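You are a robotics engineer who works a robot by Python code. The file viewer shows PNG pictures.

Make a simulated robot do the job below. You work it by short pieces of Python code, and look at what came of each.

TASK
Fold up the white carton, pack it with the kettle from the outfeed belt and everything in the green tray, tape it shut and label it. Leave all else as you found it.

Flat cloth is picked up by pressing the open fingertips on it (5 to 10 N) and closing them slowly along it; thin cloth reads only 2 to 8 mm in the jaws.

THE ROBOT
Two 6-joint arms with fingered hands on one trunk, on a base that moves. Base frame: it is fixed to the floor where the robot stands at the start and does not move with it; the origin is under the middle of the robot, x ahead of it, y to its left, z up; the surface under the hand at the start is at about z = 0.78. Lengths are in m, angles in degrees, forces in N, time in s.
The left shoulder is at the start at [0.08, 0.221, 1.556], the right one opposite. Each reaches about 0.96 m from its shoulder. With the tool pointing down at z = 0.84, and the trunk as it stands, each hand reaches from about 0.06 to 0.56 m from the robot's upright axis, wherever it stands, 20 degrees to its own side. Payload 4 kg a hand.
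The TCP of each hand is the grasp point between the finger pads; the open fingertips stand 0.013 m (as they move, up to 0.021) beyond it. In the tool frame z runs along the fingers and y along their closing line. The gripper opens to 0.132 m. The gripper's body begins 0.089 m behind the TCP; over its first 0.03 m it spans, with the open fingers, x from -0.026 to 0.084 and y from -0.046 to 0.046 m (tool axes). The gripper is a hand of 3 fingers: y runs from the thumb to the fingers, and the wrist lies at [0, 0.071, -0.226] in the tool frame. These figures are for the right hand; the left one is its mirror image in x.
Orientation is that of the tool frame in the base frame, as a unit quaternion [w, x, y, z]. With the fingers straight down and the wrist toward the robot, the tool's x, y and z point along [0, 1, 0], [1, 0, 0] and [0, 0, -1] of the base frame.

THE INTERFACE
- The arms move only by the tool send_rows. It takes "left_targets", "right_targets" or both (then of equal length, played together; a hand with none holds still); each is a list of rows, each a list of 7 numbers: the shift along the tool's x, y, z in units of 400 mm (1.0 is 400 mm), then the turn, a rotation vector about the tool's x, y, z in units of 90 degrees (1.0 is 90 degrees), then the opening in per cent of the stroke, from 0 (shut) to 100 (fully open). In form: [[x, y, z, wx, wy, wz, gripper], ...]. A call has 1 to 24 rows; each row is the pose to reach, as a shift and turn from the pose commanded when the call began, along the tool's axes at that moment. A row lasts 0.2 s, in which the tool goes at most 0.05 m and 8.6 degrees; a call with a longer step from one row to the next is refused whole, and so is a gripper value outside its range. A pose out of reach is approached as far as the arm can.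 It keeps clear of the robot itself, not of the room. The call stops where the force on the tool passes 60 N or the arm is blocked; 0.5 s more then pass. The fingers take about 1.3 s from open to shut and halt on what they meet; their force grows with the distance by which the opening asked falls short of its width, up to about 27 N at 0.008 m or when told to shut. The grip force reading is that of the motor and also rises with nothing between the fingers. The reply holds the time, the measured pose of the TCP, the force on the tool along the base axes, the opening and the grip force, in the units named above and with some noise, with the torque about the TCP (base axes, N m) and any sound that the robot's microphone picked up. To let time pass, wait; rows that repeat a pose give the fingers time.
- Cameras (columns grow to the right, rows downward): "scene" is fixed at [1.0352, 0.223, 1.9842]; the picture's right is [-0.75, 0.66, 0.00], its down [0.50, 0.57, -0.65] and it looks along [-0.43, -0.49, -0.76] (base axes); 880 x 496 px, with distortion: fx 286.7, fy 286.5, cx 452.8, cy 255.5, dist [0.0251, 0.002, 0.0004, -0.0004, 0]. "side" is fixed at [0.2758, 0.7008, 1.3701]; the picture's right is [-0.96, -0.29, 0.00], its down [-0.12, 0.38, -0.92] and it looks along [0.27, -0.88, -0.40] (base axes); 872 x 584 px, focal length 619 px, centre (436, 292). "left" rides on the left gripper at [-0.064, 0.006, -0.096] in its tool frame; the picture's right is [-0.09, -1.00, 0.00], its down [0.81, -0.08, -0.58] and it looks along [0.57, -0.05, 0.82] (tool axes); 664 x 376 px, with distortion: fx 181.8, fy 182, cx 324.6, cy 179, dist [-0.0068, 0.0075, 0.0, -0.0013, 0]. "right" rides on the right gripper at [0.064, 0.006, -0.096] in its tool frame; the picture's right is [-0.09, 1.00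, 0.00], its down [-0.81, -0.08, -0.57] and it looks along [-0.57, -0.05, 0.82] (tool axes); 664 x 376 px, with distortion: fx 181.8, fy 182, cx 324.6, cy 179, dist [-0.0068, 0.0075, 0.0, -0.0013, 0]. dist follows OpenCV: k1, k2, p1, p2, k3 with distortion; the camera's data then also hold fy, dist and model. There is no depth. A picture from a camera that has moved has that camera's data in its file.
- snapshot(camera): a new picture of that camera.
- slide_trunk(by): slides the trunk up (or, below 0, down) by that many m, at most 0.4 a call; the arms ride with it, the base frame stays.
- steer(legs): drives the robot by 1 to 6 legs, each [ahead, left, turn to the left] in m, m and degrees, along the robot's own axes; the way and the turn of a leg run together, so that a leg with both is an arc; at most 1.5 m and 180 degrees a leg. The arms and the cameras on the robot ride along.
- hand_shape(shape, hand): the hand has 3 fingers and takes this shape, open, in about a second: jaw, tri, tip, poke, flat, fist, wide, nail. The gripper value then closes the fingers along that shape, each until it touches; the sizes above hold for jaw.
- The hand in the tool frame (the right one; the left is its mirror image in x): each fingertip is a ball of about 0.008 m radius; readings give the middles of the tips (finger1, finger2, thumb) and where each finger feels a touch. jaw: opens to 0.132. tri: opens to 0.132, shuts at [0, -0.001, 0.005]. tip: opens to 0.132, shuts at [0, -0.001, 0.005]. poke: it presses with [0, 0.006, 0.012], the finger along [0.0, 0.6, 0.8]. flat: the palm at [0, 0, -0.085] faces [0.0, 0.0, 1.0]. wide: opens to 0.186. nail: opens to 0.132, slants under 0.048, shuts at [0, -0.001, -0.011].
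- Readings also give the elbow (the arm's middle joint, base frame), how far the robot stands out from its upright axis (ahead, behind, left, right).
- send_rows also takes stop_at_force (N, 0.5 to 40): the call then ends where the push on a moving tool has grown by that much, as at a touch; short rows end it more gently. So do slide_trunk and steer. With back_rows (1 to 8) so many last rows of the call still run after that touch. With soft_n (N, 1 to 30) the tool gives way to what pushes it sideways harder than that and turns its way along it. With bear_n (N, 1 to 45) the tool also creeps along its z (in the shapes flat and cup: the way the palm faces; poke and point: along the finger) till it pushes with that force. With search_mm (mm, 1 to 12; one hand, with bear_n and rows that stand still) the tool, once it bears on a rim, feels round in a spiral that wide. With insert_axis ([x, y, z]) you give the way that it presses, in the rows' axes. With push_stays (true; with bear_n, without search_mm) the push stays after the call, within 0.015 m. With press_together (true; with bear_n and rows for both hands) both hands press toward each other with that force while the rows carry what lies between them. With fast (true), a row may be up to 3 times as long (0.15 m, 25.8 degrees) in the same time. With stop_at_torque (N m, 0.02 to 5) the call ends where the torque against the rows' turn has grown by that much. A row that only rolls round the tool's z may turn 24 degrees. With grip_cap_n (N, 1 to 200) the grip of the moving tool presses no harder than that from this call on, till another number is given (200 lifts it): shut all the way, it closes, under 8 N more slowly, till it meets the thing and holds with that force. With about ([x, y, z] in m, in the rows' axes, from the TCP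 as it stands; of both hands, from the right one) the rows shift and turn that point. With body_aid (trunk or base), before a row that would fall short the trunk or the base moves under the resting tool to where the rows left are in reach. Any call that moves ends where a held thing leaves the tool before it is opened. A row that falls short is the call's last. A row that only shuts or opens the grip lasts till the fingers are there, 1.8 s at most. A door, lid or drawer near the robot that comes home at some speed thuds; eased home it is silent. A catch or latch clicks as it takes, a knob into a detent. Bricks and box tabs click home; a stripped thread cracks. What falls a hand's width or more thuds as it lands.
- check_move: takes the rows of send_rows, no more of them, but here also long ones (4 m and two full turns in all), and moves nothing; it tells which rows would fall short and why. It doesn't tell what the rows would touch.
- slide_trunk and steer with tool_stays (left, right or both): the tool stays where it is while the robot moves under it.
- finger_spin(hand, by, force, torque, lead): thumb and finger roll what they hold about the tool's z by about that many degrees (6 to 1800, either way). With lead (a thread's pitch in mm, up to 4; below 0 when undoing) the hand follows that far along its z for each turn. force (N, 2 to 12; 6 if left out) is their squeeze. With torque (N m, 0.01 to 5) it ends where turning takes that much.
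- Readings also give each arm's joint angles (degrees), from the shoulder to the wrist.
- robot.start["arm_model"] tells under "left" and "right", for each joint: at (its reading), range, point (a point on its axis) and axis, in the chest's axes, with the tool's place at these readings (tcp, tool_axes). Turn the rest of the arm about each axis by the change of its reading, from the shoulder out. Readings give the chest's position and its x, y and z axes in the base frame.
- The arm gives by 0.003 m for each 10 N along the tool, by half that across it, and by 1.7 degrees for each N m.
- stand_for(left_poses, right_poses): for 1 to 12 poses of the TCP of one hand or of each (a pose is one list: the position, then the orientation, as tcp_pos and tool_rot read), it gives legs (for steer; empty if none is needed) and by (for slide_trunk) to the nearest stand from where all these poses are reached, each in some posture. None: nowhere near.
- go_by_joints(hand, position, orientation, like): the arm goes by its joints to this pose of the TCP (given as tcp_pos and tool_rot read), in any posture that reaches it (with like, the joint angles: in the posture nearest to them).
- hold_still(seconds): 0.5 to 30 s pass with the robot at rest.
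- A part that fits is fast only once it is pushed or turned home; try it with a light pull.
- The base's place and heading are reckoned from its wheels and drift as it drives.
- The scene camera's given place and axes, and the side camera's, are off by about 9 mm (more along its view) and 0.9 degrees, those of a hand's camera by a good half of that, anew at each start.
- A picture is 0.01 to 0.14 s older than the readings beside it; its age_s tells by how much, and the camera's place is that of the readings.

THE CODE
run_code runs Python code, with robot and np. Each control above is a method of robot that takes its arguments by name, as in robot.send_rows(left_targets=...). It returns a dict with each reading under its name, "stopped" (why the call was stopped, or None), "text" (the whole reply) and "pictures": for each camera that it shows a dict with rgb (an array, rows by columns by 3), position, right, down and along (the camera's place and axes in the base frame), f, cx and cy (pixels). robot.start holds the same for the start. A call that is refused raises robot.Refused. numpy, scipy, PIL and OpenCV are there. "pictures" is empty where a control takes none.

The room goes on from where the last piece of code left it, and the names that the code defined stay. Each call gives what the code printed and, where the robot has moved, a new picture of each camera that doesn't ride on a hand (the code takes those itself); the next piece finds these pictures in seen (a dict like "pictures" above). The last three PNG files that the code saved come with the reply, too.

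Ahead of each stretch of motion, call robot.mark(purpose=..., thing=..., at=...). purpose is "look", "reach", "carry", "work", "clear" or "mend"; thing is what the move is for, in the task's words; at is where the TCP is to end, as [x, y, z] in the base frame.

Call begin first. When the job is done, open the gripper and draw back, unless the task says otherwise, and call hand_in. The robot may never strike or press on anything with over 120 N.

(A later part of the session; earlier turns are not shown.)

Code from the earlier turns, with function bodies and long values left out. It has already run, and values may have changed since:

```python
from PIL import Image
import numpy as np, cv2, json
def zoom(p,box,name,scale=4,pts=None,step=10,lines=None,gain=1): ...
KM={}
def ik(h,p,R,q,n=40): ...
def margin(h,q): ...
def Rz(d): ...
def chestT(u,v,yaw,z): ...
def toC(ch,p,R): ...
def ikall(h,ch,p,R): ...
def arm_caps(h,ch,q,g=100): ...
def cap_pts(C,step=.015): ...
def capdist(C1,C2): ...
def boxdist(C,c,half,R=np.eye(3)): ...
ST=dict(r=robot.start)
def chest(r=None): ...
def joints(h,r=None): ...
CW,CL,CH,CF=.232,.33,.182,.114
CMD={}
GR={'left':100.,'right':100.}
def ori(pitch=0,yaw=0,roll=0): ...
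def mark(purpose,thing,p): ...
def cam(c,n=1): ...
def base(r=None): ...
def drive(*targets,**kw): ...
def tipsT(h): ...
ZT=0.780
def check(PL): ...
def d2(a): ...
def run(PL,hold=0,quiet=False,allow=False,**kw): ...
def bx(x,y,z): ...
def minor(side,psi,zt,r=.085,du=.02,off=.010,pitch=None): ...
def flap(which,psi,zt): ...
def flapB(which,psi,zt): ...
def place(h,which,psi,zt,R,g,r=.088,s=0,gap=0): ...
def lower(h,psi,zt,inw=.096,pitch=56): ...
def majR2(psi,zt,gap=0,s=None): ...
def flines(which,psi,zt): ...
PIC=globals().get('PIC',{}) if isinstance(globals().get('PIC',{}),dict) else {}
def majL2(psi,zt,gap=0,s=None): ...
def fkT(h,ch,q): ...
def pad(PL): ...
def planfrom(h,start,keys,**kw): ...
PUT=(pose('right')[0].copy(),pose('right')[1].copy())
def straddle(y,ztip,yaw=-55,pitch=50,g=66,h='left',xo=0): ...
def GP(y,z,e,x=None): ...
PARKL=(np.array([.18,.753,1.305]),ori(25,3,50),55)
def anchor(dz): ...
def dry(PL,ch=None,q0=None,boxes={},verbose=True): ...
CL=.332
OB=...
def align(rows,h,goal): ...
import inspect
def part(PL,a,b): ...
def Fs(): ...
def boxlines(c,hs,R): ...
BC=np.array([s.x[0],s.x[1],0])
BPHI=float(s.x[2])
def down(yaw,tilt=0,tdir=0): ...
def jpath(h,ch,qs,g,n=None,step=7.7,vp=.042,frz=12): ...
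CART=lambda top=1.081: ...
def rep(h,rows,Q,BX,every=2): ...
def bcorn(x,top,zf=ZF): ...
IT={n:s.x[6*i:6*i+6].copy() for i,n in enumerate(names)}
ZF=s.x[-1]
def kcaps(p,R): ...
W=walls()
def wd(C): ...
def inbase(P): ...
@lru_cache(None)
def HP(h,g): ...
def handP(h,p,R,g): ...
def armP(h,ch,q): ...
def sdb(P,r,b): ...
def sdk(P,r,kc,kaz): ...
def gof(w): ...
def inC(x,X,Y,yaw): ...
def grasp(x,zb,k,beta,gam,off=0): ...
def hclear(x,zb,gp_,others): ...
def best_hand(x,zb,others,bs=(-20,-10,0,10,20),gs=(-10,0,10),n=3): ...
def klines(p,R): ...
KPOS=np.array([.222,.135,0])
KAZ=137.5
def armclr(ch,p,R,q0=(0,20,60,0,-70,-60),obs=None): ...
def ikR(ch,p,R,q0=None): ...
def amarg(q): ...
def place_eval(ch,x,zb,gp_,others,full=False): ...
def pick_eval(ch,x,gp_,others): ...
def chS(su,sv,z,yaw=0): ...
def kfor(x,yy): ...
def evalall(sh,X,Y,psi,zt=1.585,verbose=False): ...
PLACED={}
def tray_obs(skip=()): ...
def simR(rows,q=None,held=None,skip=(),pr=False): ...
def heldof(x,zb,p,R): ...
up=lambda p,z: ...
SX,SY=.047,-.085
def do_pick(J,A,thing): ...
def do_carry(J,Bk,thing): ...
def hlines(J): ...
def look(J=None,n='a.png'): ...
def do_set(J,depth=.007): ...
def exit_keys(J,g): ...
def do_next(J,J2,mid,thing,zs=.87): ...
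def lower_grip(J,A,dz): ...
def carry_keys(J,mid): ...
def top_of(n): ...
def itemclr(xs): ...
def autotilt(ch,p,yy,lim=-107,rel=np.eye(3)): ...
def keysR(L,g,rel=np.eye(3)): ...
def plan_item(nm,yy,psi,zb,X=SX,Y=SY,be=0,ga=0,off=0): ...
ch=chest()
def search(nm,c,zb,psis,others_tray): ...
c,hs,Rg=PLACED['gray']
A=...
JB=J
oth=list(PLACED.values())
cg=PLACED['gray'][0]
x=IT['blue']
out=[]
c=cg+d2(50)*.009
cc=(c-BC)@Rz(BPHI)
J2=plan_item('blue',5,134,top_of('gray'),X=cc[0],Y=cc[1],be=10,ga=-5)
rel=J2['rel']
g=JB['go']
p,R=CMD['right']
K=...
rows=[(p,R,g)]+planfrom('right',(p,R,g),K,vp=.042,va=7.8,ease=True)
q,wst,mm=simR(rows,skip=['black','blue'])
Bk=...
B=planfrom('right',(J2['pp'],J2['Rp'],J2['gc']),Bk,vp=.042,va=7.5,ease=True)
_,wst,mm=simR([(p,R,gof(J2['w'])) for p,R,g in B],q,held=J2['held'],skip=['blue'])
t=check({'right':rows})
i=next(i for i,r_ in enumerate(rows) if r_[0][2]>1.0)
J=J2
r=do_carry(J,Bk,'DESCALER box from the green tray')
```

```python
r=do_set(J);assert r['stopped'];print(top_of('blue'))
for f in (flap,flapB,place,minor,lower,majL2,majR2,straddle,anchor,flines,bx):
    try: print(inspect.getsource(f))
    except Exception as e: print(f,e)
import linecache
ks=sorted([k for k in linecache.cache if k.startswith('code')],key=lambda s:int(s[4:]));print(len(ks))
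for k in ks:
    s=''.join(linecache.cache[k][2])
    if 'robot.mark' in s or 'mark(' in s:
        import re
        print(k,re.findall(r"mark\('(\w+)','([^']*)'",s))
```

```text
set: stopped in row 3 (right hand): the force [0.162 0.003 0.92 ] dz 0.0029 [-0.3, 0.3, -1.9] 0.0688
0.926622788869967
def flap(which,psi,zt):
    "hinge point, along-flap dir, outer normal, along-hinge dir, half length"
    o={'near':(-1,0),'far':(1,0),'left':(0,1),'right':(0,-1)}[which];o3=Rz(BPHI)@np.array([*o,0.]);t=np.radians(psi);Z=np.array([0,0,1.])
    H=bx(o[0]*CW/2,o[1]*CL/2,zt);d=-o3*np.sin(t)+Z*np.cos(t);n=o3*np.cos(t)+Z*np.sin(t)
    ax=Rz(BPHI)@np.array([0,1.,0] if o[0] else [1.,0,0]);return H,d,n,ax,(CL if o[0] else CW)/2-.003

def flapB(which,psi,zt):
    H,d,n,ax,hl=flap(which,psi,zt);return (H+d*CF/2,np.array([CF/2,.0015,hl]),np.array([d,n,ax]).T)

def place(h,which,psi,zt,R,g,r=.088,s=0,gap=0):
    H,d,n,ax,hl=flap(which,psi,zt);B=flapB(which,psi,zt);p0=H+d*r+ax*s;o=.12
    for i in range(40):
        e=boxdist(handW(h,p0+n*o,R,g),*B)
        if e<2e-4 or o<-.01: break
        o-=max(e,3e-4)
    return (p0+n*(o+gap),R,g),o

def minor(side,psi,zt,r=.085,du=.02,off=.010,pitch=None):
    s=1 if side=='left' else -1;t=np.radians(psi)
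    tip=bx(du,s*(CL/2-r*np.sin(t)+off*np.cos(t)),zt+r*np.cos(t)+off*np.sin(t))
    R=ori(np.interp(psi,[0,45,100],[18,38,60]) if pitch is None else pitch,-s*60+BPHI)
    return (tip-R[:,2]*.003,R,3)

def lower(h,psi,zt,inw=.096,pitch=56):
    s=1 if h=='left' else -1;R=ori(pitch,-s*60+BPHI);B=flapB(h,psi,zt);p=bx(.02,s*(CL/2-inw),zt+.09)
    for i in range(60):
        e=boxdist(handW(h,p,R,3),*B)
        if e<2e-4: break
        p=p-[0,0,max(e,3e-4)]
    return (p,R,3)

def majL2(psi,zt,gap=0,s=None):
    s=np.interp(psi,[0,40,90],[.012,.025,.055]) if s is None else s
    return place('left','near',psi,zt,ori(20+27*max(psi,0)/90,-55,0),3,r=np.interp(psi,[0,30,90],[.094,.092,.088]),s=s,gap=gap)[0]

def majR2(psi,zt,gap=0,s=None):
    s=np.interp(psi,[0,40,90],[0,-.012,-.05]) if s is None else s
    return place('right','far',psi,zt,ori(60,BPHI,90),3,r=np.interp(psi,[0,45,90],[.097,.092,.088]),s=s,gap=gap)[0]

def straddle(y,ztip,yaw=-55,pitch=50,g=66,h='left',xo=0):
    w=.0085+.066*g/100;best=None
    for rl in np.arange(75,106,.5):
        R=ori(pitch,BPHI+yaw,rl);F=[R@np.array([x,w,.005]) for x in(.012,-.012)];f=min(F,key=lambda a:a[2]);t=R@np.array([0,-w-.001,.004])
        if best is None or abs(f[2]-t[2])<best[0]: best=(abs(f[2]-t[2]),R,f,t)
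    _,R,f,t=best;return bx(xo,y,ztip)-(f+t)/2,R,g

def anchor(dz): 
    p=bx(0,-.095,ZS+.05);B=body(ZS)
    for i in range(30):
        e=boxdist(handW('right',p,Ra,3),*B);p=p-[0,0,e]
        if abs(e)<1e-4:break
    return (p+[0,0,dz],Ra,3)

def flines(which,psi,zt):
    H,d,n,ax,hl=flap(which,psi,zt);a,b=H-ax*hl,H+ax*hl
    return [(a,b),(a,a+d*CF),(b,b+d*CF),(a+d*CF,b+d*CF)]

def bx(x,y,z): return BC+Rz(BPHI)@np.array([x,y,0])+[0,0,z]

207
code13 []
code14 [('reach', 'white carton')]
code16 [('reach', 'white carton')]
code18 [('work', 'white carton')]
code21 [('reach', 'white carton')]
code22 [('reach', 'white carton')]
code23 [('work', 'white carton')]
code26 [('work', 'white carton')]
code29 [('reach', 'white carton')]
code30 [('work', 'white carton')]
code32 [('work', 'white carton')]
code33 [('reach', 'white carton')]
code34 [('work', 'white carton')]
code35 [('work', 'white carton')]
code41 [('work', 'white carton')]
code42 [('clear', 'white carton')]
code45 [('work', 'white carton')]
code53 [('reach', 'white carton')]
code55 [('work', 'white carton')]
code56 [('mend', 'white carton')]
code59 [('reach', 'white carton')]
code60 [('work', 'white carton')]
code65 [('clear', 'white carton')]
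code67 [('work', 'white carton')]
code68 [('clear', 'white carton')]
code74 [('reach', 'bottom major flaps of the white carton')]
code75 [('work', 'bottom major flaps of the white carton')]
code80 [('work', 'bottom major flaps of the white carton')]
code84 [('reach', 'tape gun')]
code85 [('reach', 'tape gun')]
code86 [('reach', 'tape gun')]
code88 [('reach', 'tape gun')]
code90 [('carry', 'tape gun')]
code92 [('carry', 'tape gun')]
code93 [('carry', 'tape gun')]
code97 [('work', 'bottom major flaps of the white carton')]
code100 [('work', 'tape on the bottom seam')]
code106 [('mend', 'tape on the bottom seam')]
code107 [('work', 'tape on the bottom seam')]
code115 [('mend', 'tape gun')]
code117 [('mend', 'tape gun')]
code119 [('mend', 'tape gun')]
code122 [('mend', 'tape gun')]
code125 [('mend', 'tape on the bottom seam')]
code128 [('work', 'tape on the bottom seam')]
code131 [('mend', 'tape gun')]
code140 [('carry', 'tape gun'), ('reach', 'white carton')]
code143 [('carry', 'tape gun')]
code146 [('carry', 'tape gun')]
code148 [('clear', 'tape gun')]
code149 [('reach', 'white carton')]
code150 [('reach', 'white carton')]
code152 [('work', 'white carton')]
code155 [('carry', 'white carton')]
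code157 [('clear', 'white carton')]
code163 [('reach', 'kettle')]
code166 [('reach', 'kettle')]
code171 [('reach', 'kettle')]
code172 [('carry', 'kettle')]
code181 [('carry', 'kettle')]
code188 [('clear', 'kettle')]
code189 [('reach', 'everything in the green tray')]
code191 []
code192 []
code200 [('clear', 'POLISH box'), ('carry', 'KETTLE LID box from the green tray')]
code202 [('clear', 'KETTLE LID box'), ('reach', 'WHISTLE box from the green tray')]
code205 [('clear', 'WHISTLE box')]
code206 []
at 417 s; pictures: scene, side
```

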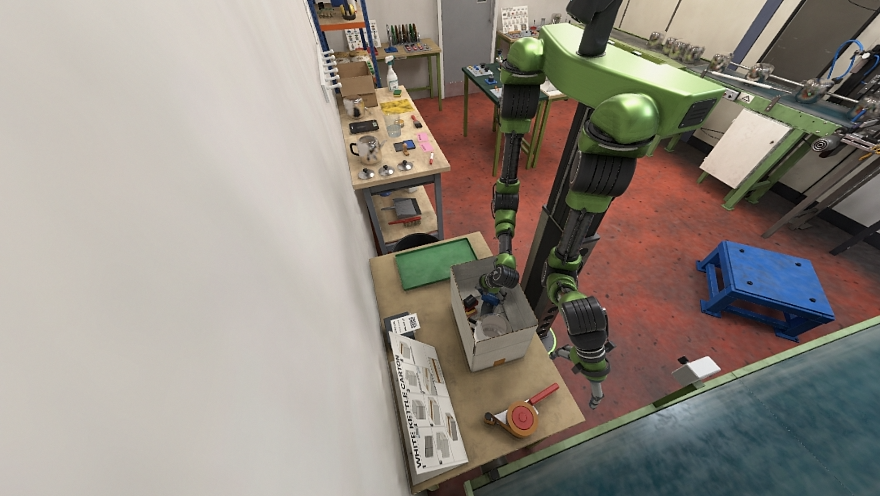

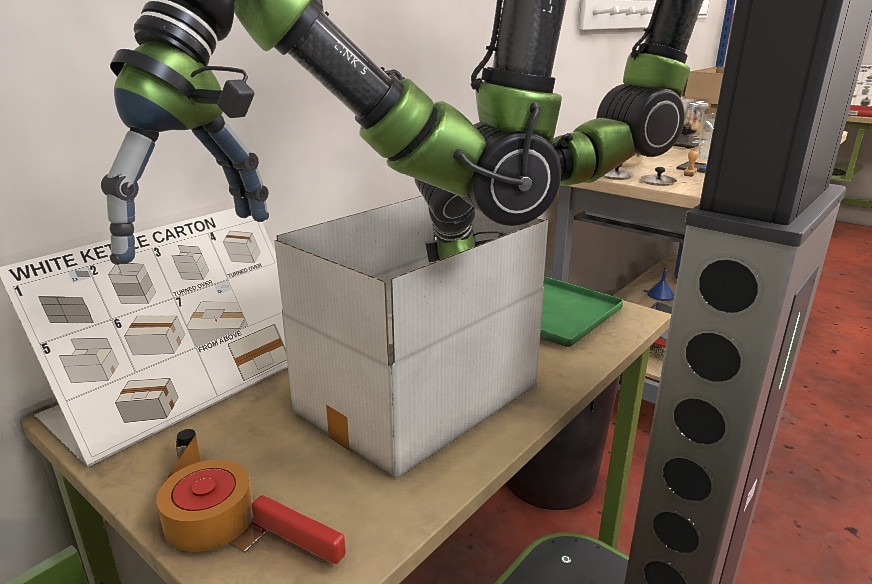

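```python
ZTOP=.966;ZS=.970;ZM=.9615
def LS(psi,r=.092,off=.0095,X=-.02,dz=0):
    H,d,n,ax,hl=flap('left',psi,ZM);R=down(BPHI-90);t=H+d*r+n*off+Rz(BPHI)@np.array([X,0,0]);return (t-R@np.array([0,-.075,.004])+[0,0,dz],R,100)
def RM(psi,r=.085,du=.055,off=.010):
    t=np.radians(psi);tip=bx(du,-(CL/2-r*np.sin(t)+off*np.cos(t)),ZM+r*np.cos(t)+off*np.sin(t));R=ori(np.interp(psi,[0,45,100],[20,36,48]),BPHI+70)
    return (tip-R[:,2]*.003,R,3)
def RF(psi,gap=0,s=-.115): return place('right','far',psi,ZTOP,ori(45,BPHI+75),3,r=np.interp(psi,[0,45,90],[.092,.09,.088]),s=s,gap=gap)[0]
def LN(psi,gap=0):
    return place('left','near',psi,ZTOP,ori(20+27*max(psi,0)/90,BPHI-45,0),3,r=np.interp(psi,[0,30,90],[.094,.092,.088]),s=np.interp(psi,[0,90],[.0,.03]),gap=gap)[0]
KEYS={'left':[LS(0,off=.03),LS(45),LS(92),LS(92,dz=.14),LN(0,.02),LN(45),LN(90)],'right':[RM(0,off=.04),RM(45),RM(95),RF(0,.02),RF(30),RF(60),RF(90)]}
REF={'left':[-20,20,80,30,-90,80],'right':[30,0,90,50,-70,30]}
for st in[(-.381,.179,13,1.58),(-.381,.179,13,1.5),(-.381,.179,13,1.42),(-.34,.15,10,1.5),(-.34,.07,-3.6,1.5)]:
    ch=chestT(*st);print(st)
    for h in KM:
        print('  ',h,[ (lambda S:np.degrees(max(S,key=lambda q:margin(h,q).min())).round(0).astype(int).tolist() if S else None)([q for q in ikall(h,ch,k[0],k[1]) if q[4]<0]) for k in KEYS[h]])
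```

```text
(-0.381, 0.179, 13, 1.58)
   left [[-41, 43, 46, -37, -104, -70], None, None, None, [-47, -6, 102, 8, -67, -15], [-41, 12, 86, 6, -82, -21], [-39, 24, 63, 1, -85, -22]]
   right [[47, 24, 62, 29, -92, -101], [32, 16, 78, 14, -93, -85], [24, 17, 71, 3, -87, -78], [27, 38, 52, 5, -89, -85], [28, 24, 73, 5, -98, -86], [29, 17, 79, 5, -97, -87], [29, 14, 77, 5, -92, -88]]
(-0.381, 0.179, 13, 1.5)
   left [[-41, 42, 60, -40, -115, -79], [-48, 53, 36, -35, -109, -64], None, None, [-47, -5, 114, 7, -81, -14], [-41, 13, 97, 6, -95, -20], [-39, 24, 78, 1, -99, -22]]
   right [[47, 23, 77, 30, -104, -94], [32, 17, 90, 14, -106, -82], [24, 16, 85, 3, -100, -77], [27, 38, 65, 5, -103, -84], [28, 26, 84, 5, -110, -85], [29, 19, 91, 5, -110, -86], [29, 15, 90, 5, -105, -87]]
(-0.381, 0.179, 13, 1.42)
   left [None, None, [-50, 61, 22, -34, -106, -59], None, [-47, 0, 124, 7, -94, -12], [-41, 17, 105, 6, -107, -18], [-39, 26, 87, 1, -111, -22]]
   right [[47, 25, 87, 32, -114, -88], None, [24, 19, 95, 3, -113, -76], [27, 41, 73, 5, -114, -83], None, None, None]
(-0.34, 0.15, 10, 1.5)
   left [None, None, [-48, 42, 45, -34, -109, -61], None, [-45, -14, 123, 7, -80, -13], [-37, 4, 109, 6, -97, -20], [-36, 14, 92, 1, -103, -22]]
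   right [[43, 16, 87, 31, -106, -91], [26, 11, 98, 14, -107, -78], [17, 11, 92, 3, -102, -73], [21, 31, 76, 5, -107, -81], [22, 21, 93, 5, -113, -81], [23, 13, 99, 5, -112, -82], [23, 9, 98, 5, -106, -83]]
(-0.34, 0.07, -3.6, 1.5)
   left [None, None, None, None, [-17, -30, 134, 14, -78, -27], [-13, -9, 122, 9, -100, -30], [-13, 1, 108, 2, -107, -31]]
   right [[16, 16, 87, 30, -99, -80], [-1, 16, 91, 13, -102, -66], [-9, 18, 81, 3, -99, -61], [-3, 38, 64, 5, -101, -71], [-3, 27, 83, 5, -109, -70], [-4, 19, 90, 5, -108, -70], [-4, 15, 90, 5, -103, -70]]
at 417 s; pictures: none, as the robot has not moved
```

```python
def LS(psi,r=.092,off=.0095,X=-.038,dz=0):
    H,d,n,ax,hl=flap('left',psi,ZM);R=down(BPHI+90);t=H+d*r+n*off+Rz(BPHI)@np.array([X,0,0]);return (t-R@np.array([0,.0745,.005])+[0,0,dz],R,100)
KEYS['left']=[LS(0,off=.03),LS(45),LS(92),LS(92,dz=.14),LN(0,.02),LN(45),LN(90)]
def bestq(h,ch,k):
    S=[q for q in ikall(h,ch,k[0],k[1]) if q[4]<0];return np.degrees(max(S,key=lambda q:margin(h,q).min())).round(0).astype(int).tolist() if S else None
XS=-.002
TK=[GP(-.21,ZS-.05,97),GP(-.18,ZS+.012,95),GP(0,ZS+.012,91),GP(.10,ZS+.012,50),GP(.18,ZS+.012,35),GP(.18,ZS-.055,35),GP(.26,ZS-.055,50)]
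for st in[(-.381,.179,13,1.58),(-.381,.179,13,1.5),(-.381,.179,13,1.45),(-.36,.16,10,1.55)]:
    ch=chestT(*st);print(st)
    print('   left',[bestq('left',ch,k) for k in KEYS['left']]);print('   hold',bestq('left',ch,straddle(.075,ZS+.008)),bestq('left',ch,straddle(.075,ZS+.10)))
    print('   tape',[bestq('right',ch,k) for k in TK])
for st in[(-.381,.179,13,1.30),(-.381,.179,13,1.38),(-.36,.16,10,1.30),(-.36,.16,10,1.36),(-.33,.16,10,1.36),(-.33,.2,10,1.42)]: print(st,bestq('right',chestT(*st),PUT))
print(PARKL)
```

```text
(-0.381, 0.179, 13, 1.58)
   left [[-28, 29, 69, 39, -89, 104], [-37, 34, 57, 38, -78, 107], [-40, 42, 32, 42, -63, 98], [-40, 37, 65, 36, -85, 116], [-47, -6, 102, 8, -67, -15], [-41, 12, 86, 6, -82, -21], [-39, 24, 63, 1, -85, -22]]
   hold [-36, 16, 69, -25, -39, -91] [-36, 15, 85, -19, -54, -99]
   tape [[60, -6, 78, 74, -74, -34], [55, -13, 96, 70, -72, -22], [14, -22, 105, 59, -33, -2], [-30, -8, 98, -37, -52, 70], [-41, 8, 79, -48, -66, 74], [-41, 11, 63, -53, -58, 85], [-44, 16, 59, -52, -50, 98]]
(-0.381, 0.179, 13, 1.5)
   left [[-28, 31, 79, 40, -98, 112], [-37, 35, 70, 37, -89, 115], [-40, 37, 55, 37, -77, 110], [-40, 40, 73, 36, -94, 122], [-47, -5, 114, 7, -81, -14], [-41, 13, 97, 6, -95, -20], [-39, 24, 78, 1, -99, -22]]
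   hold [-36, 15, 83, -20, -52, -98] [-36, 18, 96, -17, -66, -104]
   tape [[60, -10, 95, 70, -78, -20], [55, -14, 110, 66, -77, -9], [14, -24, 119, 45, -41, 15], [-30, -8, 111, -32, -63, 61], [-41, 7, 93, -45, -75, 64], [-41, 8, 81, -47, -68, 72], [-44, 12, 77, -44, -61, 84]]
(-0.381, 0.179, 13, 1.45)
   left [[-28, 34, 84, 40, -104, 117], [-37, 37, 75, 37, -94, 119], [-40, 37, 64, 37, -84, 115], [-40, 43, 77, 37, -99, 126], [-47, -2, 121, 7, -89, -12], [-41, 15, 103, 6, -103, -19], [-39, 25, 84, 1, -106, -22]]
   hold [-36, 16, 91, -18, -60, -101] [-36, 20, 100, -16, -73, -106]
   tape [[60, -10, 105, 69, -81, -12], [55, -13, 118, 65, -80, -1], [14, -23, 127, 39, -48, 23], [-30, -6, 118, -30, -70, 57], [-41, 8, 100, -43, -81, 58], [-41, 7, 90, -45, -73, 66], [-44, 12, 86, -42, -67, 77]]
(-0.36, 0.16, 10, 1.55)
   left [[-24, 24, 83, 40, -96, 109], [-33, 27, 74, 37, -86, 112], [-37, 30, 59, 38, -74, 107], [-37, 31, 80, 36, -92, 121], [-45, -12, 113, 7, -72, -14], [-37, 6, 98, 6, -89, -21], [-36, 17, 79, 1, -94, -22]]
   hold [-32, 9, 83, -21, -46, -96] [-32, 10, 97, -17, -60, -102]
   tape [[55, -11, 88, 73, -73, -28], [50, -17, 105, 69, -71, -17], [5, -25, 111, 47, -31, 12], [-37, -7, 102, -37, -59, 71], [-47, 10, 81, -47, -71, 73], [-47, 12, 67, -51, -63, 83], [-49, 17, 63, -50, -56, 95]]
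(-0.381, 0.179, 13, 1.3) [-37, 53, 33, -40, -86, -79]
(-0.381, 0.179, 13, 1.38) None
(-0.36, 0.16, 10, 1.3) [-42, 62, 14, -41, -80, -71]
(-0.36, 0.16, 10, 1.36) None
(-0.33, 0.16, 10, 1.36) None
(-0.33, 0.2, 10, 1.42) None
(array([0.18 , 0.753, 1.305]), array([[ 0.29 ,  0.311,  0.905],
       [ 0.659, -0.751,  0.047],
       [ 0.694,  0.583, -0.423]]), 55)
at 417 s; pictures: none, as the robot has not moved
```

```python
ST3=(-.381,.179,13.);ch3=chestT(*ST3,chest()[0][2])
BODY=lambda:(bx(0,0,(ZT+ZM)/2),np.array([CW/2,CL/2,(ZM-ZT)/2]),Rz(BPHI))
def FB(a): return {k:flapB(k,a[k],ZM if k in('left','right') else ZTOP) for k in a}
def sim2(PL,ang,ch,q0,pr=True,every=1,extra={}):
    q=dict(q0);n=len(PL['left']);mm={h:99 for h in KM};worst={}
    for i in range(n):
        a=ang(i) if callable(ang) else ang;B=dict(FB(a),body=BODY(),**extra);C={};s=''
        for h in KM:
            p,R,g=PL[h][i];q[h],e=ik(h,*toC(ch,p,R),q[h]);mm[h]=min(mm[h],margin(h,q[h])[[0,1,3,4,5]].min() if e<1e-3 else -e*1e3,np.degrees(q[h][2])-10)
            C[h]=arm_caps(h,ch,q[h],g);P,r=cap_pts(C[h],.008);d={k:sdb(P,r,b) for k,b in B.items()}
            for k,v in d.items(): worst[h[0]+'_'+k]=min(worst.get(h[0]+'_'+k,9),v)
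            s+=' %s %s'%(h[0].upper(),{k:round(v,3) for k,v in d.items() if v<.025})
        ad=capdist(C['left'],C['right']);worst['arms']=min(worst.get('arms',9),ad)
        if pr and i%every==0: print(i,{k:round(float(v)) for k,v in a.items()},s,'arms %.3f'%ad)
    print('margin',{h:round(float(v)) for h,v in mm.items()},{k:round(v,3) for k,v in worst.items() if v<.04},{h:np.degrees(q[h]).round(0).tolist() for h in KM});return q
psL=[0,0,0,3,9,17,26,36,46,56,66,75,83,89,92];psR=[0,0,4,12,22,33,45,57,68,78,86,92,95,95,95]
M1={'left':[LS(p,off=o) for p,o in zip(psL,[.026,.018,.012]+[.0095]*12)],'right':[RM(p,off=o) for p,o in zip(psR,[.028,.016]+[.010]*13)]}
q0={h:np.radians(bestq(h,ch3,M1[h][0])) for h in KM}
q1=sim2(M1,lambda i:dict(left=psL[i],right=psR[i],near=0,far=0),ch3,q0)
kR=[(RM(95)[0]+[0,0,.0]+Rz(BPHI)@np.array([0,-.05,.035]),ori(46,BPHI+72),3),(bx(.085,-.205,1.05),ori(45,BPHI+75),3),(bx(.14,-.185,1.06),ori(45,BPHI+75),3),RF(0,.012)]
R2=planfrom('right',M1['right'][-1],kR,vp=.035,va=7,ease=True);psF=[0,4,12,22,33,44,55,65,75,83,88,90]
M2={'right':R2+[RF(p,s=np.interp(p,[0,90],[-.115,-.10])) for p in psF]};M2['left']=[M1['left'][-1]]*len(M2['right'])
q2=sim2(M2,lambda i:dict(left=92,right=92,near=0,far=psF[i-len(R2)] if i>=len(R2) else 0),ch3,q1)
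```

```text
0 {'left': 0, 'right': 0, 'near': 0, 'far': 0}  L {'left': 0.012} R {'right': 0.008} arms 0.225
1 {'left': 0, 'right': 0, 'near': 0, 'far': 0}  L {'left': 0.004} R {'right': -0.004} arms 0.207
2 {'left': 0, 'right': 4, 'near': 0, 'far': 0}  L {'left': -0.002} R {'right': -0.009} arms 0.190
3 {'left': 3, 'right': 12, 'near': 0, 'far': 0}  L {'left': -0.003} R {'right': -0.008} arms 0.172
4 {'left': 9, 'right': 22, 'near': 0, 'far': 0}  L {'left': -0.001} R {'right': -0.006} arms 0.151
5 {'left': 17, 'right': 33, 'near': 0, 'far': 0}  L {'left': -0.001} R {'right': -0.007} arms 0.127
6 {'left': 26, 'right': 45, 'near': 0, 'far': 0}  L {'left': -0.0} R {'right': -0.006} arms 0.105
7 {'left': 36, 'right': 57, 'near': 0, 'far': 0}  L {'left': -0.0} R {'right': -0.006} arms 0.088
8 {'left': 46, 'right': 68, 'near': 0, 'far': 0}  L {'left': -0.0, 'right': 0.024} R {'right': -0.007, 'body': 0.021} arms 0.075
9 {'left': 56, 'right': 78, 'near': 0, 'far': 0}  L {'left': -0.0} R {'right': -0.008, 'body': 0.007} arms 0.056
10 {'left': 66, 'right': 86, 'near': 0, 'far': 0}  L {'left': -0.0} R {'right': -0.008, 'body': -0.004} arms 0.042
11 {'left': 75, 'right': 92, 'near': 0, 'far': 0}  L {'left': -0.0, 'body': 0.024} R {'right': -0.009, 'body': -0.013} arms 0.033
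12 {'left': 83, 'right': 95, 'near': 0, 'far': 0}  L {'left': -0.0, 'right': 0.019, 'near': 0.02, 'body': 0.012} R {'right': -0.009, 'body': -0.017} arms 0.028
13 {'left': 89, 'right': 95, 'near': 0, 'far': 0}  L {'left': -0.0, 'right': 0.009, 'near': 0.019, 'body': 0.003} R {'right': -0.009, 'body': -0.017} arms 0.028
14 {'left': 92, 'right': 95, 'near': 0, 'far': 0}  L {'left': -0.0, 'right': 0.004, 'near': 0.019, 'body': -0.002} R {'right': -0.009, 'body': -0.017} arms 0.029
margin {'left': 21, 'right': 22} {'l_left': -0.003, 'l_right': 0.004, 'l_near': 0.019, 'l_body': -0.002, 'r_right': -0.009, 'r_far': 0.026, 'r_body': -0.017, 'arms': 0.028} {'left': [-40.0, 42.0, 31.0, 42.0, -63.0, 97.0], 'right': [24.0, 17.0, 70.0, 3.0, -86.0, -78.0]}
0 {'left': 92, 'right': 92, 'near': 0, 'far': 0}  L {'left': -0.0, 'right': -0.0, 'near': 0.019, 'body': -0.002} R {'right': -0.006, 'body': -0.009} arms 0.044
1 {'left': 92, 'right': 92, 'near': 0, 'far': 0}  L {'left': -0.0, 'right': -0.0, 'near': 0.019, 'body': -0.002} R {'right': 0.007, 'body': 0.007} arms 0.073
2 {'left': 92, 'right': 92, 'near': 0, 'far': 0}  L {'left': -0.0, 'right': -0.0, 'near': 0.019, 'body': -0.002} R {'right': 0.025} arms 0.091
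3 {'left': 92, 'right': 92, 'near': 0, 'far': 0}  L {'left': -0.0, 'right': -0.0, 'near': 0.019, 'body': -0.002} R {'far': 0.021} arms 0.115
4 {'left': 92, 'right': 92, 'near': 0, 'far': 0}  L {'left': -0.0, 'right': -0.0, 'near': 0.019, 'body': -0.002} R {'far': 0.023} arms 0.142
5 {'left': 92, 'right': 92, 'near': 0, 'far': 0}  L {'left': -0.0, 'right': -0.0, 'near': 0.019, 'body': -0.002} R {'far': 0.019} arms 0.162
6 {'left': 92, 'right': 92, 'near': 0, 'far': 0}  L {'left': -0.0, 'right': -0.0, 'near': 0.019, 'body': -0.002} R {'far': 0.005} arms 0.176
7 {'left': 92, 'right': 92, 'near': 0, 'far': 0}  L {'left': -0.0, 'right': -0.0, 'near': 0.019, 'body': -0.002} R {'far': 0.009} arms 0.156
8 {'left': 92, 'right': 92, 'near': 0, 'far': 0}  L {'left': -0.0, 'right': -0.0, 'near': 0.019, 'body': -0.002} R {'far': 0.013} arms 0.137
9 {'left': 92, 'right': 92, 'near': 0, 'far': 0}  L {'left': -0.0, 'right': -0.0, 'near': 0.019, 'body': -0.002} R {'far': 0.009} arms 0.128
10 {'left': 92, 'right': 92, 'near': 0, 'far': 0}  L {'left': -0.0, 'right': -0.0, 'near': 0.019, 'body': -0.002} R {'far': 0.0} arms 0.120
11 {'left': 92, 'right': 92, 'near': 0, 'far': 4}  L {'left': -0.0, 'right': -0.0, 'near': 0.019, 'body': -0.002} R {'far': 0.0} arms 0.116
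12 {'left': 92, 'right': 92, 'near': 0, 'far': 12}  L {'left': -0.0, 'right': -0.0, 'near': 0.019, 'body': -0.002} R {'far': 0.0} arms 0.107
13 {'left': 92, 'right': 92, 'near': 0, 'far': 22}  L {'left': -0.0, 'right': -0.0, 'near': 0.019, 'far': 0.025, 'body': -0.002} R {'far': 0.0} arms 0.098
14 {'left': 92, 'right': 92, 'near': 0, 'far': 33}  L {'left': -0.0, 'right': -0.0, 'near': 0.019, 'far': 0.011, 'body': -0.002} R {'far': 0.0} arms 0.088
15 {'left': 92, 'right': 92, 'near': 0, 'far': 44}  L {'left': -0.0, 'right': -0.0, 'near': 0.019, 'far': 0.01, 'body': -0.002} R {'far': 0.0} arms 0.081
16 {'left': 92, 'right': 92, 'near': 0, 'far': 55}  L {'left': -0.0, 'right': -0.0, 'near': 0.019, 'far': 0.025, 'body': -0.002} R {'far': 0.0} arms 0.072
17 {'left': 92, 'right': 92, 'near': 0, 'far': 65}  L {'left': -0.0, 'right': -0.0, 'near': 0.019, 'body': -0.002} R {'far': 0.0} arms 0.058
18 {'left': 92, 'right': 92, 'near': 0, 'far': 75}  L {'left': -0.0, 'right': -0.0, 'near': 0.019, 'far': 0.023, 'body': -0.002} R {'far': 0.0} arms 0.050
19 {'left': 92, 'right': 92, 'near': 0, 'far': 83}  L {'left': -0.0, 'right': -0.0, 'near': 0.019, 'far': 0.021, 'body': -0.002} R {'right': 0.017, 'far': 0.0, 'body': 0.017} arms 0.045
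20 {'left': 92, 'right': 92, 'near': 0, 'far': 88}  L {'left': -0.0, 'right': -0.0, 'near': 0.019, 'far': 0.02, 'body': -0.002} R {'right': 0.01, 'far': 0.0, 'body': 0.009} arms 0.043
21 {'left': 92, 'right': 92, 'near': 0, 'far': 90}  L {'left': -0.0, 'right': -0.0, 'near': 0.019, 'far': 0.02, 'body': -0.002} R {'right': 0.007, 'far': 0.0, 'body': 0.006} arms 0.042
margin {'left': 21, 'right': 17} {'l_left': -0.0, 'l_right': -0.0, 'l_near': 0.019, 'l_far': 0.01, 'l_body': -0.002, 'r_right': -0.006, 'r_near': 0.034, 'r_far': 0.0, 'r_body': -0.009} {'left': [-40.0, 42.0, 31.0, 42.0, -63.0, 97.0], 'right': [28.0, 14.0, 78.0, 5.0, -91.0, -86.0]}
at 417 s; pictures: none, as the robot has not moved
```

```python
def RM(psi,r=.085,du=.055,off=.017):
    t=np.radians(psi);tip=bx(du,-(CL/2-r*np.sin(t)+off*np.cos(t)),ZM+r*np.cos(t)+off*np.sin(t));R=ori(np.interp(psi,[0,45,100],[20,36,48]),BPHI+70)
    return (tip-R[:,2]*.003,R,3)
ch=chest();k=RM(0,off=.07);preR3=(k[0]+[0,0,.075],k[1]);qR3=np.radians(bestq('right',ch3,preR3));print(np.degrees(qR3).round(0),fkT('right',ch,qR3)[0])
g=J['go'];p,R=CMD['right'];p=p+[0,0,-.0015]
K=[(up(p,p[2]+.04),R,g)]+keysR([(bx(-.025,-.065,1.02),134),(bx(0,-.065,1.115),134)],g,J['rel'])
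E1=[(p,R,g)]+planfrom('right',(p,R,g),K,vp=.04,va=7.5,ease=True)[:-1]
qe,_,_=simR(E1,skip=['blue'])
qmid=qe+(qR3-qe)*.3;qmid[1]+=np.radians(6);qmid[2]+=np.radians(8)
E2,Q=jpath('right',ch,[qe,qmid,qR3],[g,30,3]);print(len(E1),len(E2));_=simR(E1+E2,skip=['blue'])
k=LS(0,off=.03);preL3=(k[0]+[0,.02,.10],k[1]);qL3=np.radians(bestq('left',ch3,preL3));print(np.degrees(qL3).round(0))
qL0=joints('left');fr=.62;qLm=qL0+(qL3-qL0)*fr;qLm[0]=np.radians(25)
L1,Q=jpath('left',ch,[qL0,qLm],100,n=len(E1)+len(E2));print(len(L1))
rep('left',L1,Q,dict(cart=CART(),board=OB['board']),every=5)
L2,Q2=jpath('left',ch3,[qLm,qL3],100);print(len(L2));rep('left',L2,Q2,dict(cart=CART(),board=OB['board']),every=4)
for t in np.linspace(0,1,6):
    bb=np.array(base())+(np.array(ST3)-np.array(base()))*t;c=chestT(*bb,ch[0][2])
    print(bb.round(2),[(fkT(h,c,q)[0].round(2).tolist(),{k:round(boxdist(arm_caps(h,c,q,70),*bx_),3) for k,bx_ in dict(cart=CART(),board=OB['board']).items()}) for h,q in(('left',qLm),('right',qR3))])
```

```text
[  50.   26.   71.   30. -103.  -98.] [ 0.443 -0.592  1.124]
n 8 margin 3 step 9 {'hand': ('wn', 0.014, 0), 'arm': ('wn', 0.024, 0)} end [ -64.   -5.  121.  -35. -106.  -78.]
8 21
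n 29 margin 3 step 9 {'hand': ('wn', 0.014, 0), 'arm': ('wn', 0.024, 0)} end [  50.   26.   71.   30. -103.  -98.]
[ -26.   31.   82.   40. -102.  113.]
29
0 [0.149 0.451 1.189] [ 0.03 -0.01 -1.  ] [  58.    1.  133.  -25. -101. -149.] {'cart': 0.085, 'board': 0.434}
5 [0.262 0.442 1.187] [ 0.38 -0.05 -0.92] [  52.    4.  127.  -17. -101. -120.] {'cart': 0.08, 'board': 0.333}
10 [0.363 0.426 1.199] [ 0.66 -0.05 -0.75] [  46.    8.  121.  -10. -101.  -90.] {'cart': 0.077, 'board': 0.268}
15 [0.446 0.408 1.215] [ 0.82  0.   -0.57] [  40.   11.  115.   -3. -101.  -60.] {'cart': 0.078, 'board': 0.215}
20 [0.51  0.387 1.224] [ 0.88  0.11 -0.46] [  34.   15.  110.    5. -101.  -31.] {'cart': 0.083, 'board': 0.162}
25 [0.556 0.359 1.219] [ 0.85  0.23 -0.47] [  28.   18.  104.   12. -101.   -2.] {'cart': 0.092, 'board': 0.128}
28 [0.571 0.341 1.211] [ 0.81  0.27 -0.52] [  25.   19.  101.   15. -101.   12.] {'cart': 0.096, 'board': 0.117}
16
0 [0.174 0.753 1.211] [ 0.73  0.44 -0.53] [  23.   20.  101.   16. -101.   15.] {'cart': 0.097, 'board': 0.114}
4 [0.241 0.612 1.187] [ 0.63  0.34 -0.7 ] [   8.   23.   95.   23. -102.   45.] {'cart': 0.107, 'board': 0.1}
8 [0.254 0.457 1.165] [ 0.45  0.2  -0.87] [  -5.   26.   90.   30. -102.   73.] {'cart': 0.118, 'board': 0.134}
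12 [0.219 0.303 1.154] [ 0.18  0.06 -0.98] [ -18.   29.   85.   36. -102.   98.] {'cart': 0.129, 'board': 0.177}
15 [0.178 0.218 1.155] [-0.01  0.01 -1.  ] [ -26.   31.   82.   40. -102.  113.] {'cart': 0.135, 'board': 0.251}
[-0.1  -0.11 -0.14] [([0.57, 0.34, 1.21], {'cart': 0.097, 'board': 0.132}), ([0.44, -0.6, 1.12], {'cart': 0.357, 'board': 0.674})]
[-0.15 -0.05  2.49] [([0.49, 0.43, 1.21], {'cart': 0.102, 'board': 0.172}), ([0.4, -0.51, 1.12], {'cart': 0.299, 'board': 0.606})]
[-0.21  0.01  5.12] [([0.41, 0.51, 1.21], {'cart': 0.141, 'board': 0.232}), ([0.37, -0.43, 1.12], {'cart': 0.245, 'board': 0.544})]
[-0.27  0.06  7.74] [([0.33, 0.6, 1.21], {'cart': 0.21, 'board': 0.308}), ([0.33, -0.34, 1.12], {'cart': 0.204, 'board': 0.49})]
[-0.32  0.12 10.37] [([0.25, 0.68, 1.21], {'cart': 0.293, 'board': 0.399}), ([0.29, -0.26, 1.12], {'cart': 0.151, 'board': 0.445})]
[-0.38  0.18 13.  ] [([0.16, 0.77, 1.21], {'cart': 0.381, 'board': 0.498}), ([0.25, -0.17, 1.12], {'cart': 0.076, 'board': 0.408})]
at 417 s; pictures: none, as the robot has not moved
```

```python
qLm=np.radians([-8,14,108,28,-101,62]);qLa=np.radians([28,0,127,0,-101,-45])
L1,Q=jpath('left',ch,[qL0,qLa,qLm],100,n=len(E1)+len(E2)-1)
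L1=[(*CMD['left'],100)]+align(L1,'left',L1[-1][:2])
PL=pad({'left':L1,'right':E1+E2});print(len(L1),max(p[0] for p,R,g in L1))
dry(PL,boxes=dict(W,board=OB['board']))
for t in np.linspace(0,1,4):
    bb=np.array(base())+(np.array(ST3)-np.array(base()))*t;c=chestT(*bb,ch[0][2]);print(fkT('left',c,qLm)[0].round(2),round(boxdist(arm_caps('left',c,qLm,100),*CART()),3))
assert ST['ok'] and ST['clr']['arms'].min()>.04 and min(ST['clr'][k+'_l'].min() for k in W)>.04
t=check(PL);assert t.startswith('every row'),t
mark('clear','DESCALER box',E1[-1][0])
r=robot.hand_shape(shape='jaw',hand='left');ST['r']=r;GR['left']=100
r=run(part(PL,0,8),quiet=True);PIC['packed']=look(None,'b.png');print(Fs());assert np.linalg.norm(Fs()['right'])<3
zoom(PIC['packed'],(150,0,560,260),'a.png',2.5,step=0,gain=1.3)
r=run(part(PL,8,len(PL['left'])))
```

```text
29 0.5426009399100876
left n 29 err 0.0002 margin [ 50.  67.  13. 136.  14.  20.] min|j6| 101 step 8 end [  -8.   14.  108.   28. -101.   62.]
right n 29 err 0.0000 margin [ 41.  61.  25. 129.   3.  74.] min|j6| 103 step 9 end [  50.   26.   71.   30. -103.  -98.]
  arms 0.030@2 {'table_l': (0.354, 22), 'table_r': (0.121, 0), 'wn_l': (0.072, 22), 'wn_r': (0.015, 0), 'wf_l': (0.111, 17), 'wf_r': (0.027, 9), 'wl_l': (0.106, 22), 'wl_r': (0.12, 0), 'wr_l': (0.16, 28), 'wr_r': (0.025, 4), 'board_l': (0.131, 23), 'board_r': (0.256, 14)}
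[ 0.53 -0.    1.18] 0.083
[0.43 0.14 1.18] 0.092
[0.32 0.29 1.18] 0.057
[0.21 0.43 1.18] 0.134
Traceback (most recent call last):
  File "code214", line 8, in <module>
    assert ST['ok'] and ST['clr']['arms'].min()>.04 and min(ST['clr'][k+'_l'].min() for k in W)>.04
           ^^^^^^^^^^^^^^^^^^^^^^^^^^^^^^^^^^^^^^^^^^^^^^^^^^^^^^^^^^^^^^^^^^^^^^^^^^^^^^^^^^^^^^^^
AssertionError
at 417 s; pictures: none, as the robot has not moved
```

```python
L1,Q=jpath('left',ch,[qL0,qLa,qLm],100)
L1=[(*CMD['left'],100)]*8+align(L1,'left',L1[-1][:2])
E2b,Q=jpath('right',ch,[qe,qmid,qR3],[g,30,3],n=len(L1)-len(E1))
PL=pad({'left':L1,'right':E1+E2b})
dry(PL,boxes=dict(W,board=OB['board']));print(ST['clr']['arms'].round(3))
assert ST['ok'] and ST['clr']['arms'].min()>.025 and min(ST['clr'][k+'_l'].min() for k in W)>.04
t=check(PL);assert t.startswith('every row'),t
mark('clear','DESCALER box',E1[-1][0])
r=robot.hand_shape(shape='jaw',hand='left');ST['r']=r;GR['left']=100
r=run(part(PL,0,8),quiet=True);PIC['packed']=look(None,'b.png');print(Fs());assert np.linalg.norm(Fs()['right'])<3
zoom(PIC['packed'],(150,0,560,260),'a.png',2.5,step=0,gain=1.3)
```

```text
left n 32 err 0.0000 margin [ 50.  67.  13. 136.  14.  20.] min|j6| 101 step 10 end [  -8.   14.  108.   28. -101.   62.]
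right n 32 err 0.0002 margin [ 41.  61.  25. 129.   3.  74.] min|j6| 103 step 9 end [  50.   26.   71.   30. -103.  -98.]
  arms 0.032@2 {'table_l': (0.354, 26), 'table_r': (0.121, 0), 'wn_l': (0.072, 26), 'wn_r': (0.015, 0), 'wf_l': (0.112, 21), 'wf_r': (0.023, 10), 'wl_l': (0.106, 25), 'wl_r': (0.12, 0), 'wr_l': (0.16, 31), 'wr_r': (0.025, 4), 'board_l': (0.13, 27), 'board_r': (0.255, 15)}
[0.044 0.038 0.032 0.037 0.05  0.067 0.088 0.098 0.107 0.134 0.165 0.2   0.236 0.254 0.268 0.273 0.279 0.288 0.298 0.31  0.323 0.332 0.332 0.332 0.332 0.332
 0.332 0.332 0.332 0.332 0.331 0.331]
{'left': [0.1, 0.6, 0.3], 'right': [-0.3, -0.8, 0.0]}
at 420 s; pictures: scene, side, b.png, a.png
```

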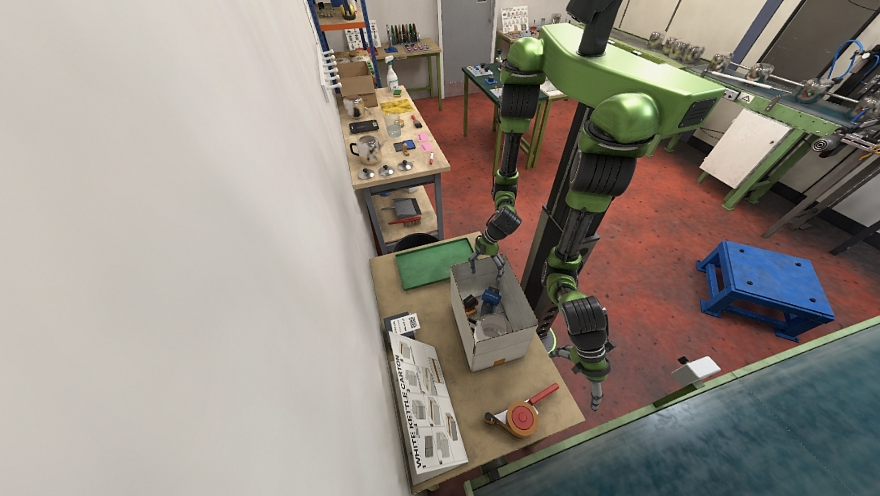

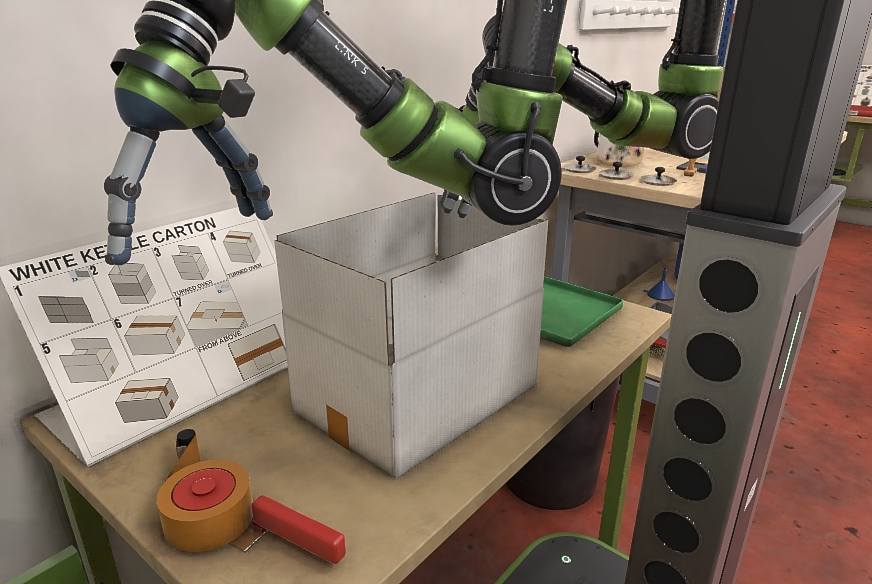

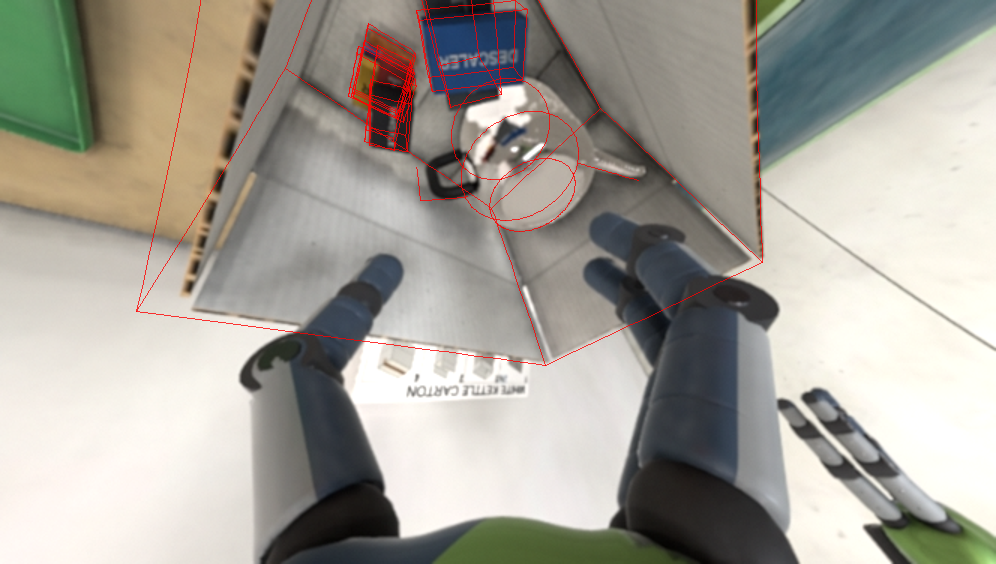

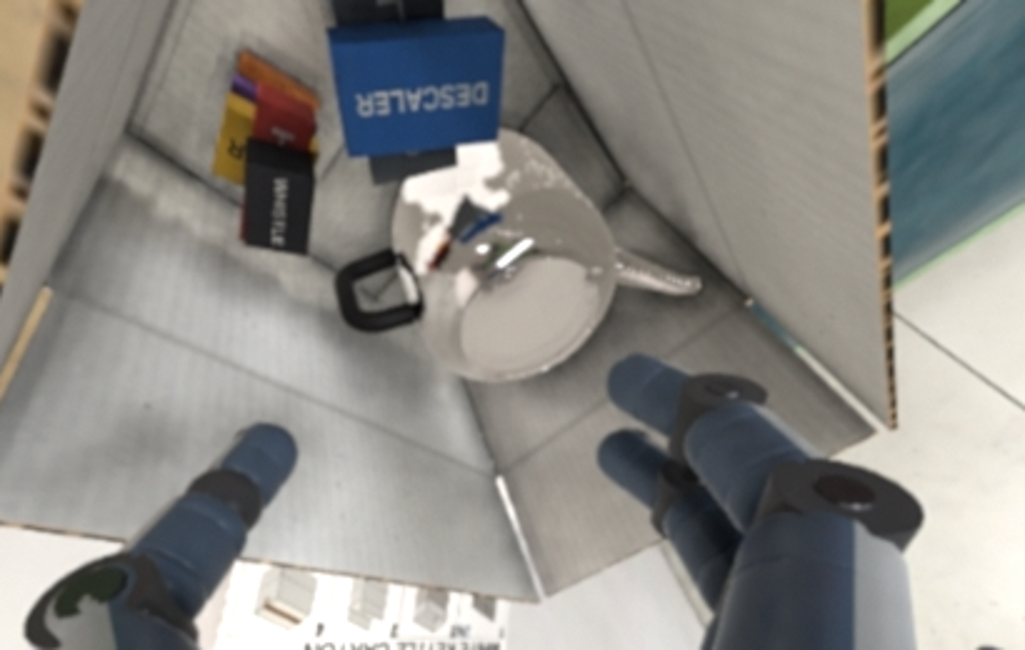

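```python
mark('reach','top minor flaps of the white carton',LS(0)[0])
r=run(part(PL,8,len(PL['left'])),quiet=True)
PIC['trayE']=cam('right',2);PIC['lblL']=cam('left',3)
r=drive(ST3)
ls=boxlines(*CART())
p=cam('scene',3);zoom(p,(380,200,600,400),'a.png',4.5,step=0,lines=ls,pts=np.vstack([tipsT('left'),tipsT('right')]))
im=Image.new('RGB',(996,1128));im.paste(zoom(cam('left',2),(0,0,664,376),None,1.5,step=0,lines=ls),(0,0));im.paste(zoom(cam('right',2),(0,0,664,376),None,1.5,step=0,lines=ls),(0,564));im.save('b.png')
im=Image.new('RGB',(996,1128));im.paste(zoom(PIC['lblL'],(0,0,664,376),None,1.5,step=0),(0,0));im.paste(zoom(PIC['trayE'],(0,0,664,376),None,1.5,step=0),(0,564));im.save('c.png')
```

```text
!! off right 0.0047 0.5
legs [[-0.25   0.319 13.14 ]] base [-0.38  0.18 13.36]
left [0.21  0.431 1.177] z [ 0.64  0.18 -0.75] y [0.23 0.88 0.41] F [-0.1 -0.4 -0.1]  T [ 0.03  0.03 -0.01] w 0.1304 gf 0.0 q [  -8.   13.  109.   28. -101.   62.]
right [ 0.259 -0.17   1.122] z [ 0.37  0.87 -0.34] y [0.14 0.31 0.94] F [-0.7  0.7  0.7]  T [-0.01  0.01  0.  ] w 0.005 gf 0.1 q [  50.   26.   72.   30. -103.  -98.]
t 429.3 []
at 429 s; pictures: scene, side, a.png, b.png, c.png
```

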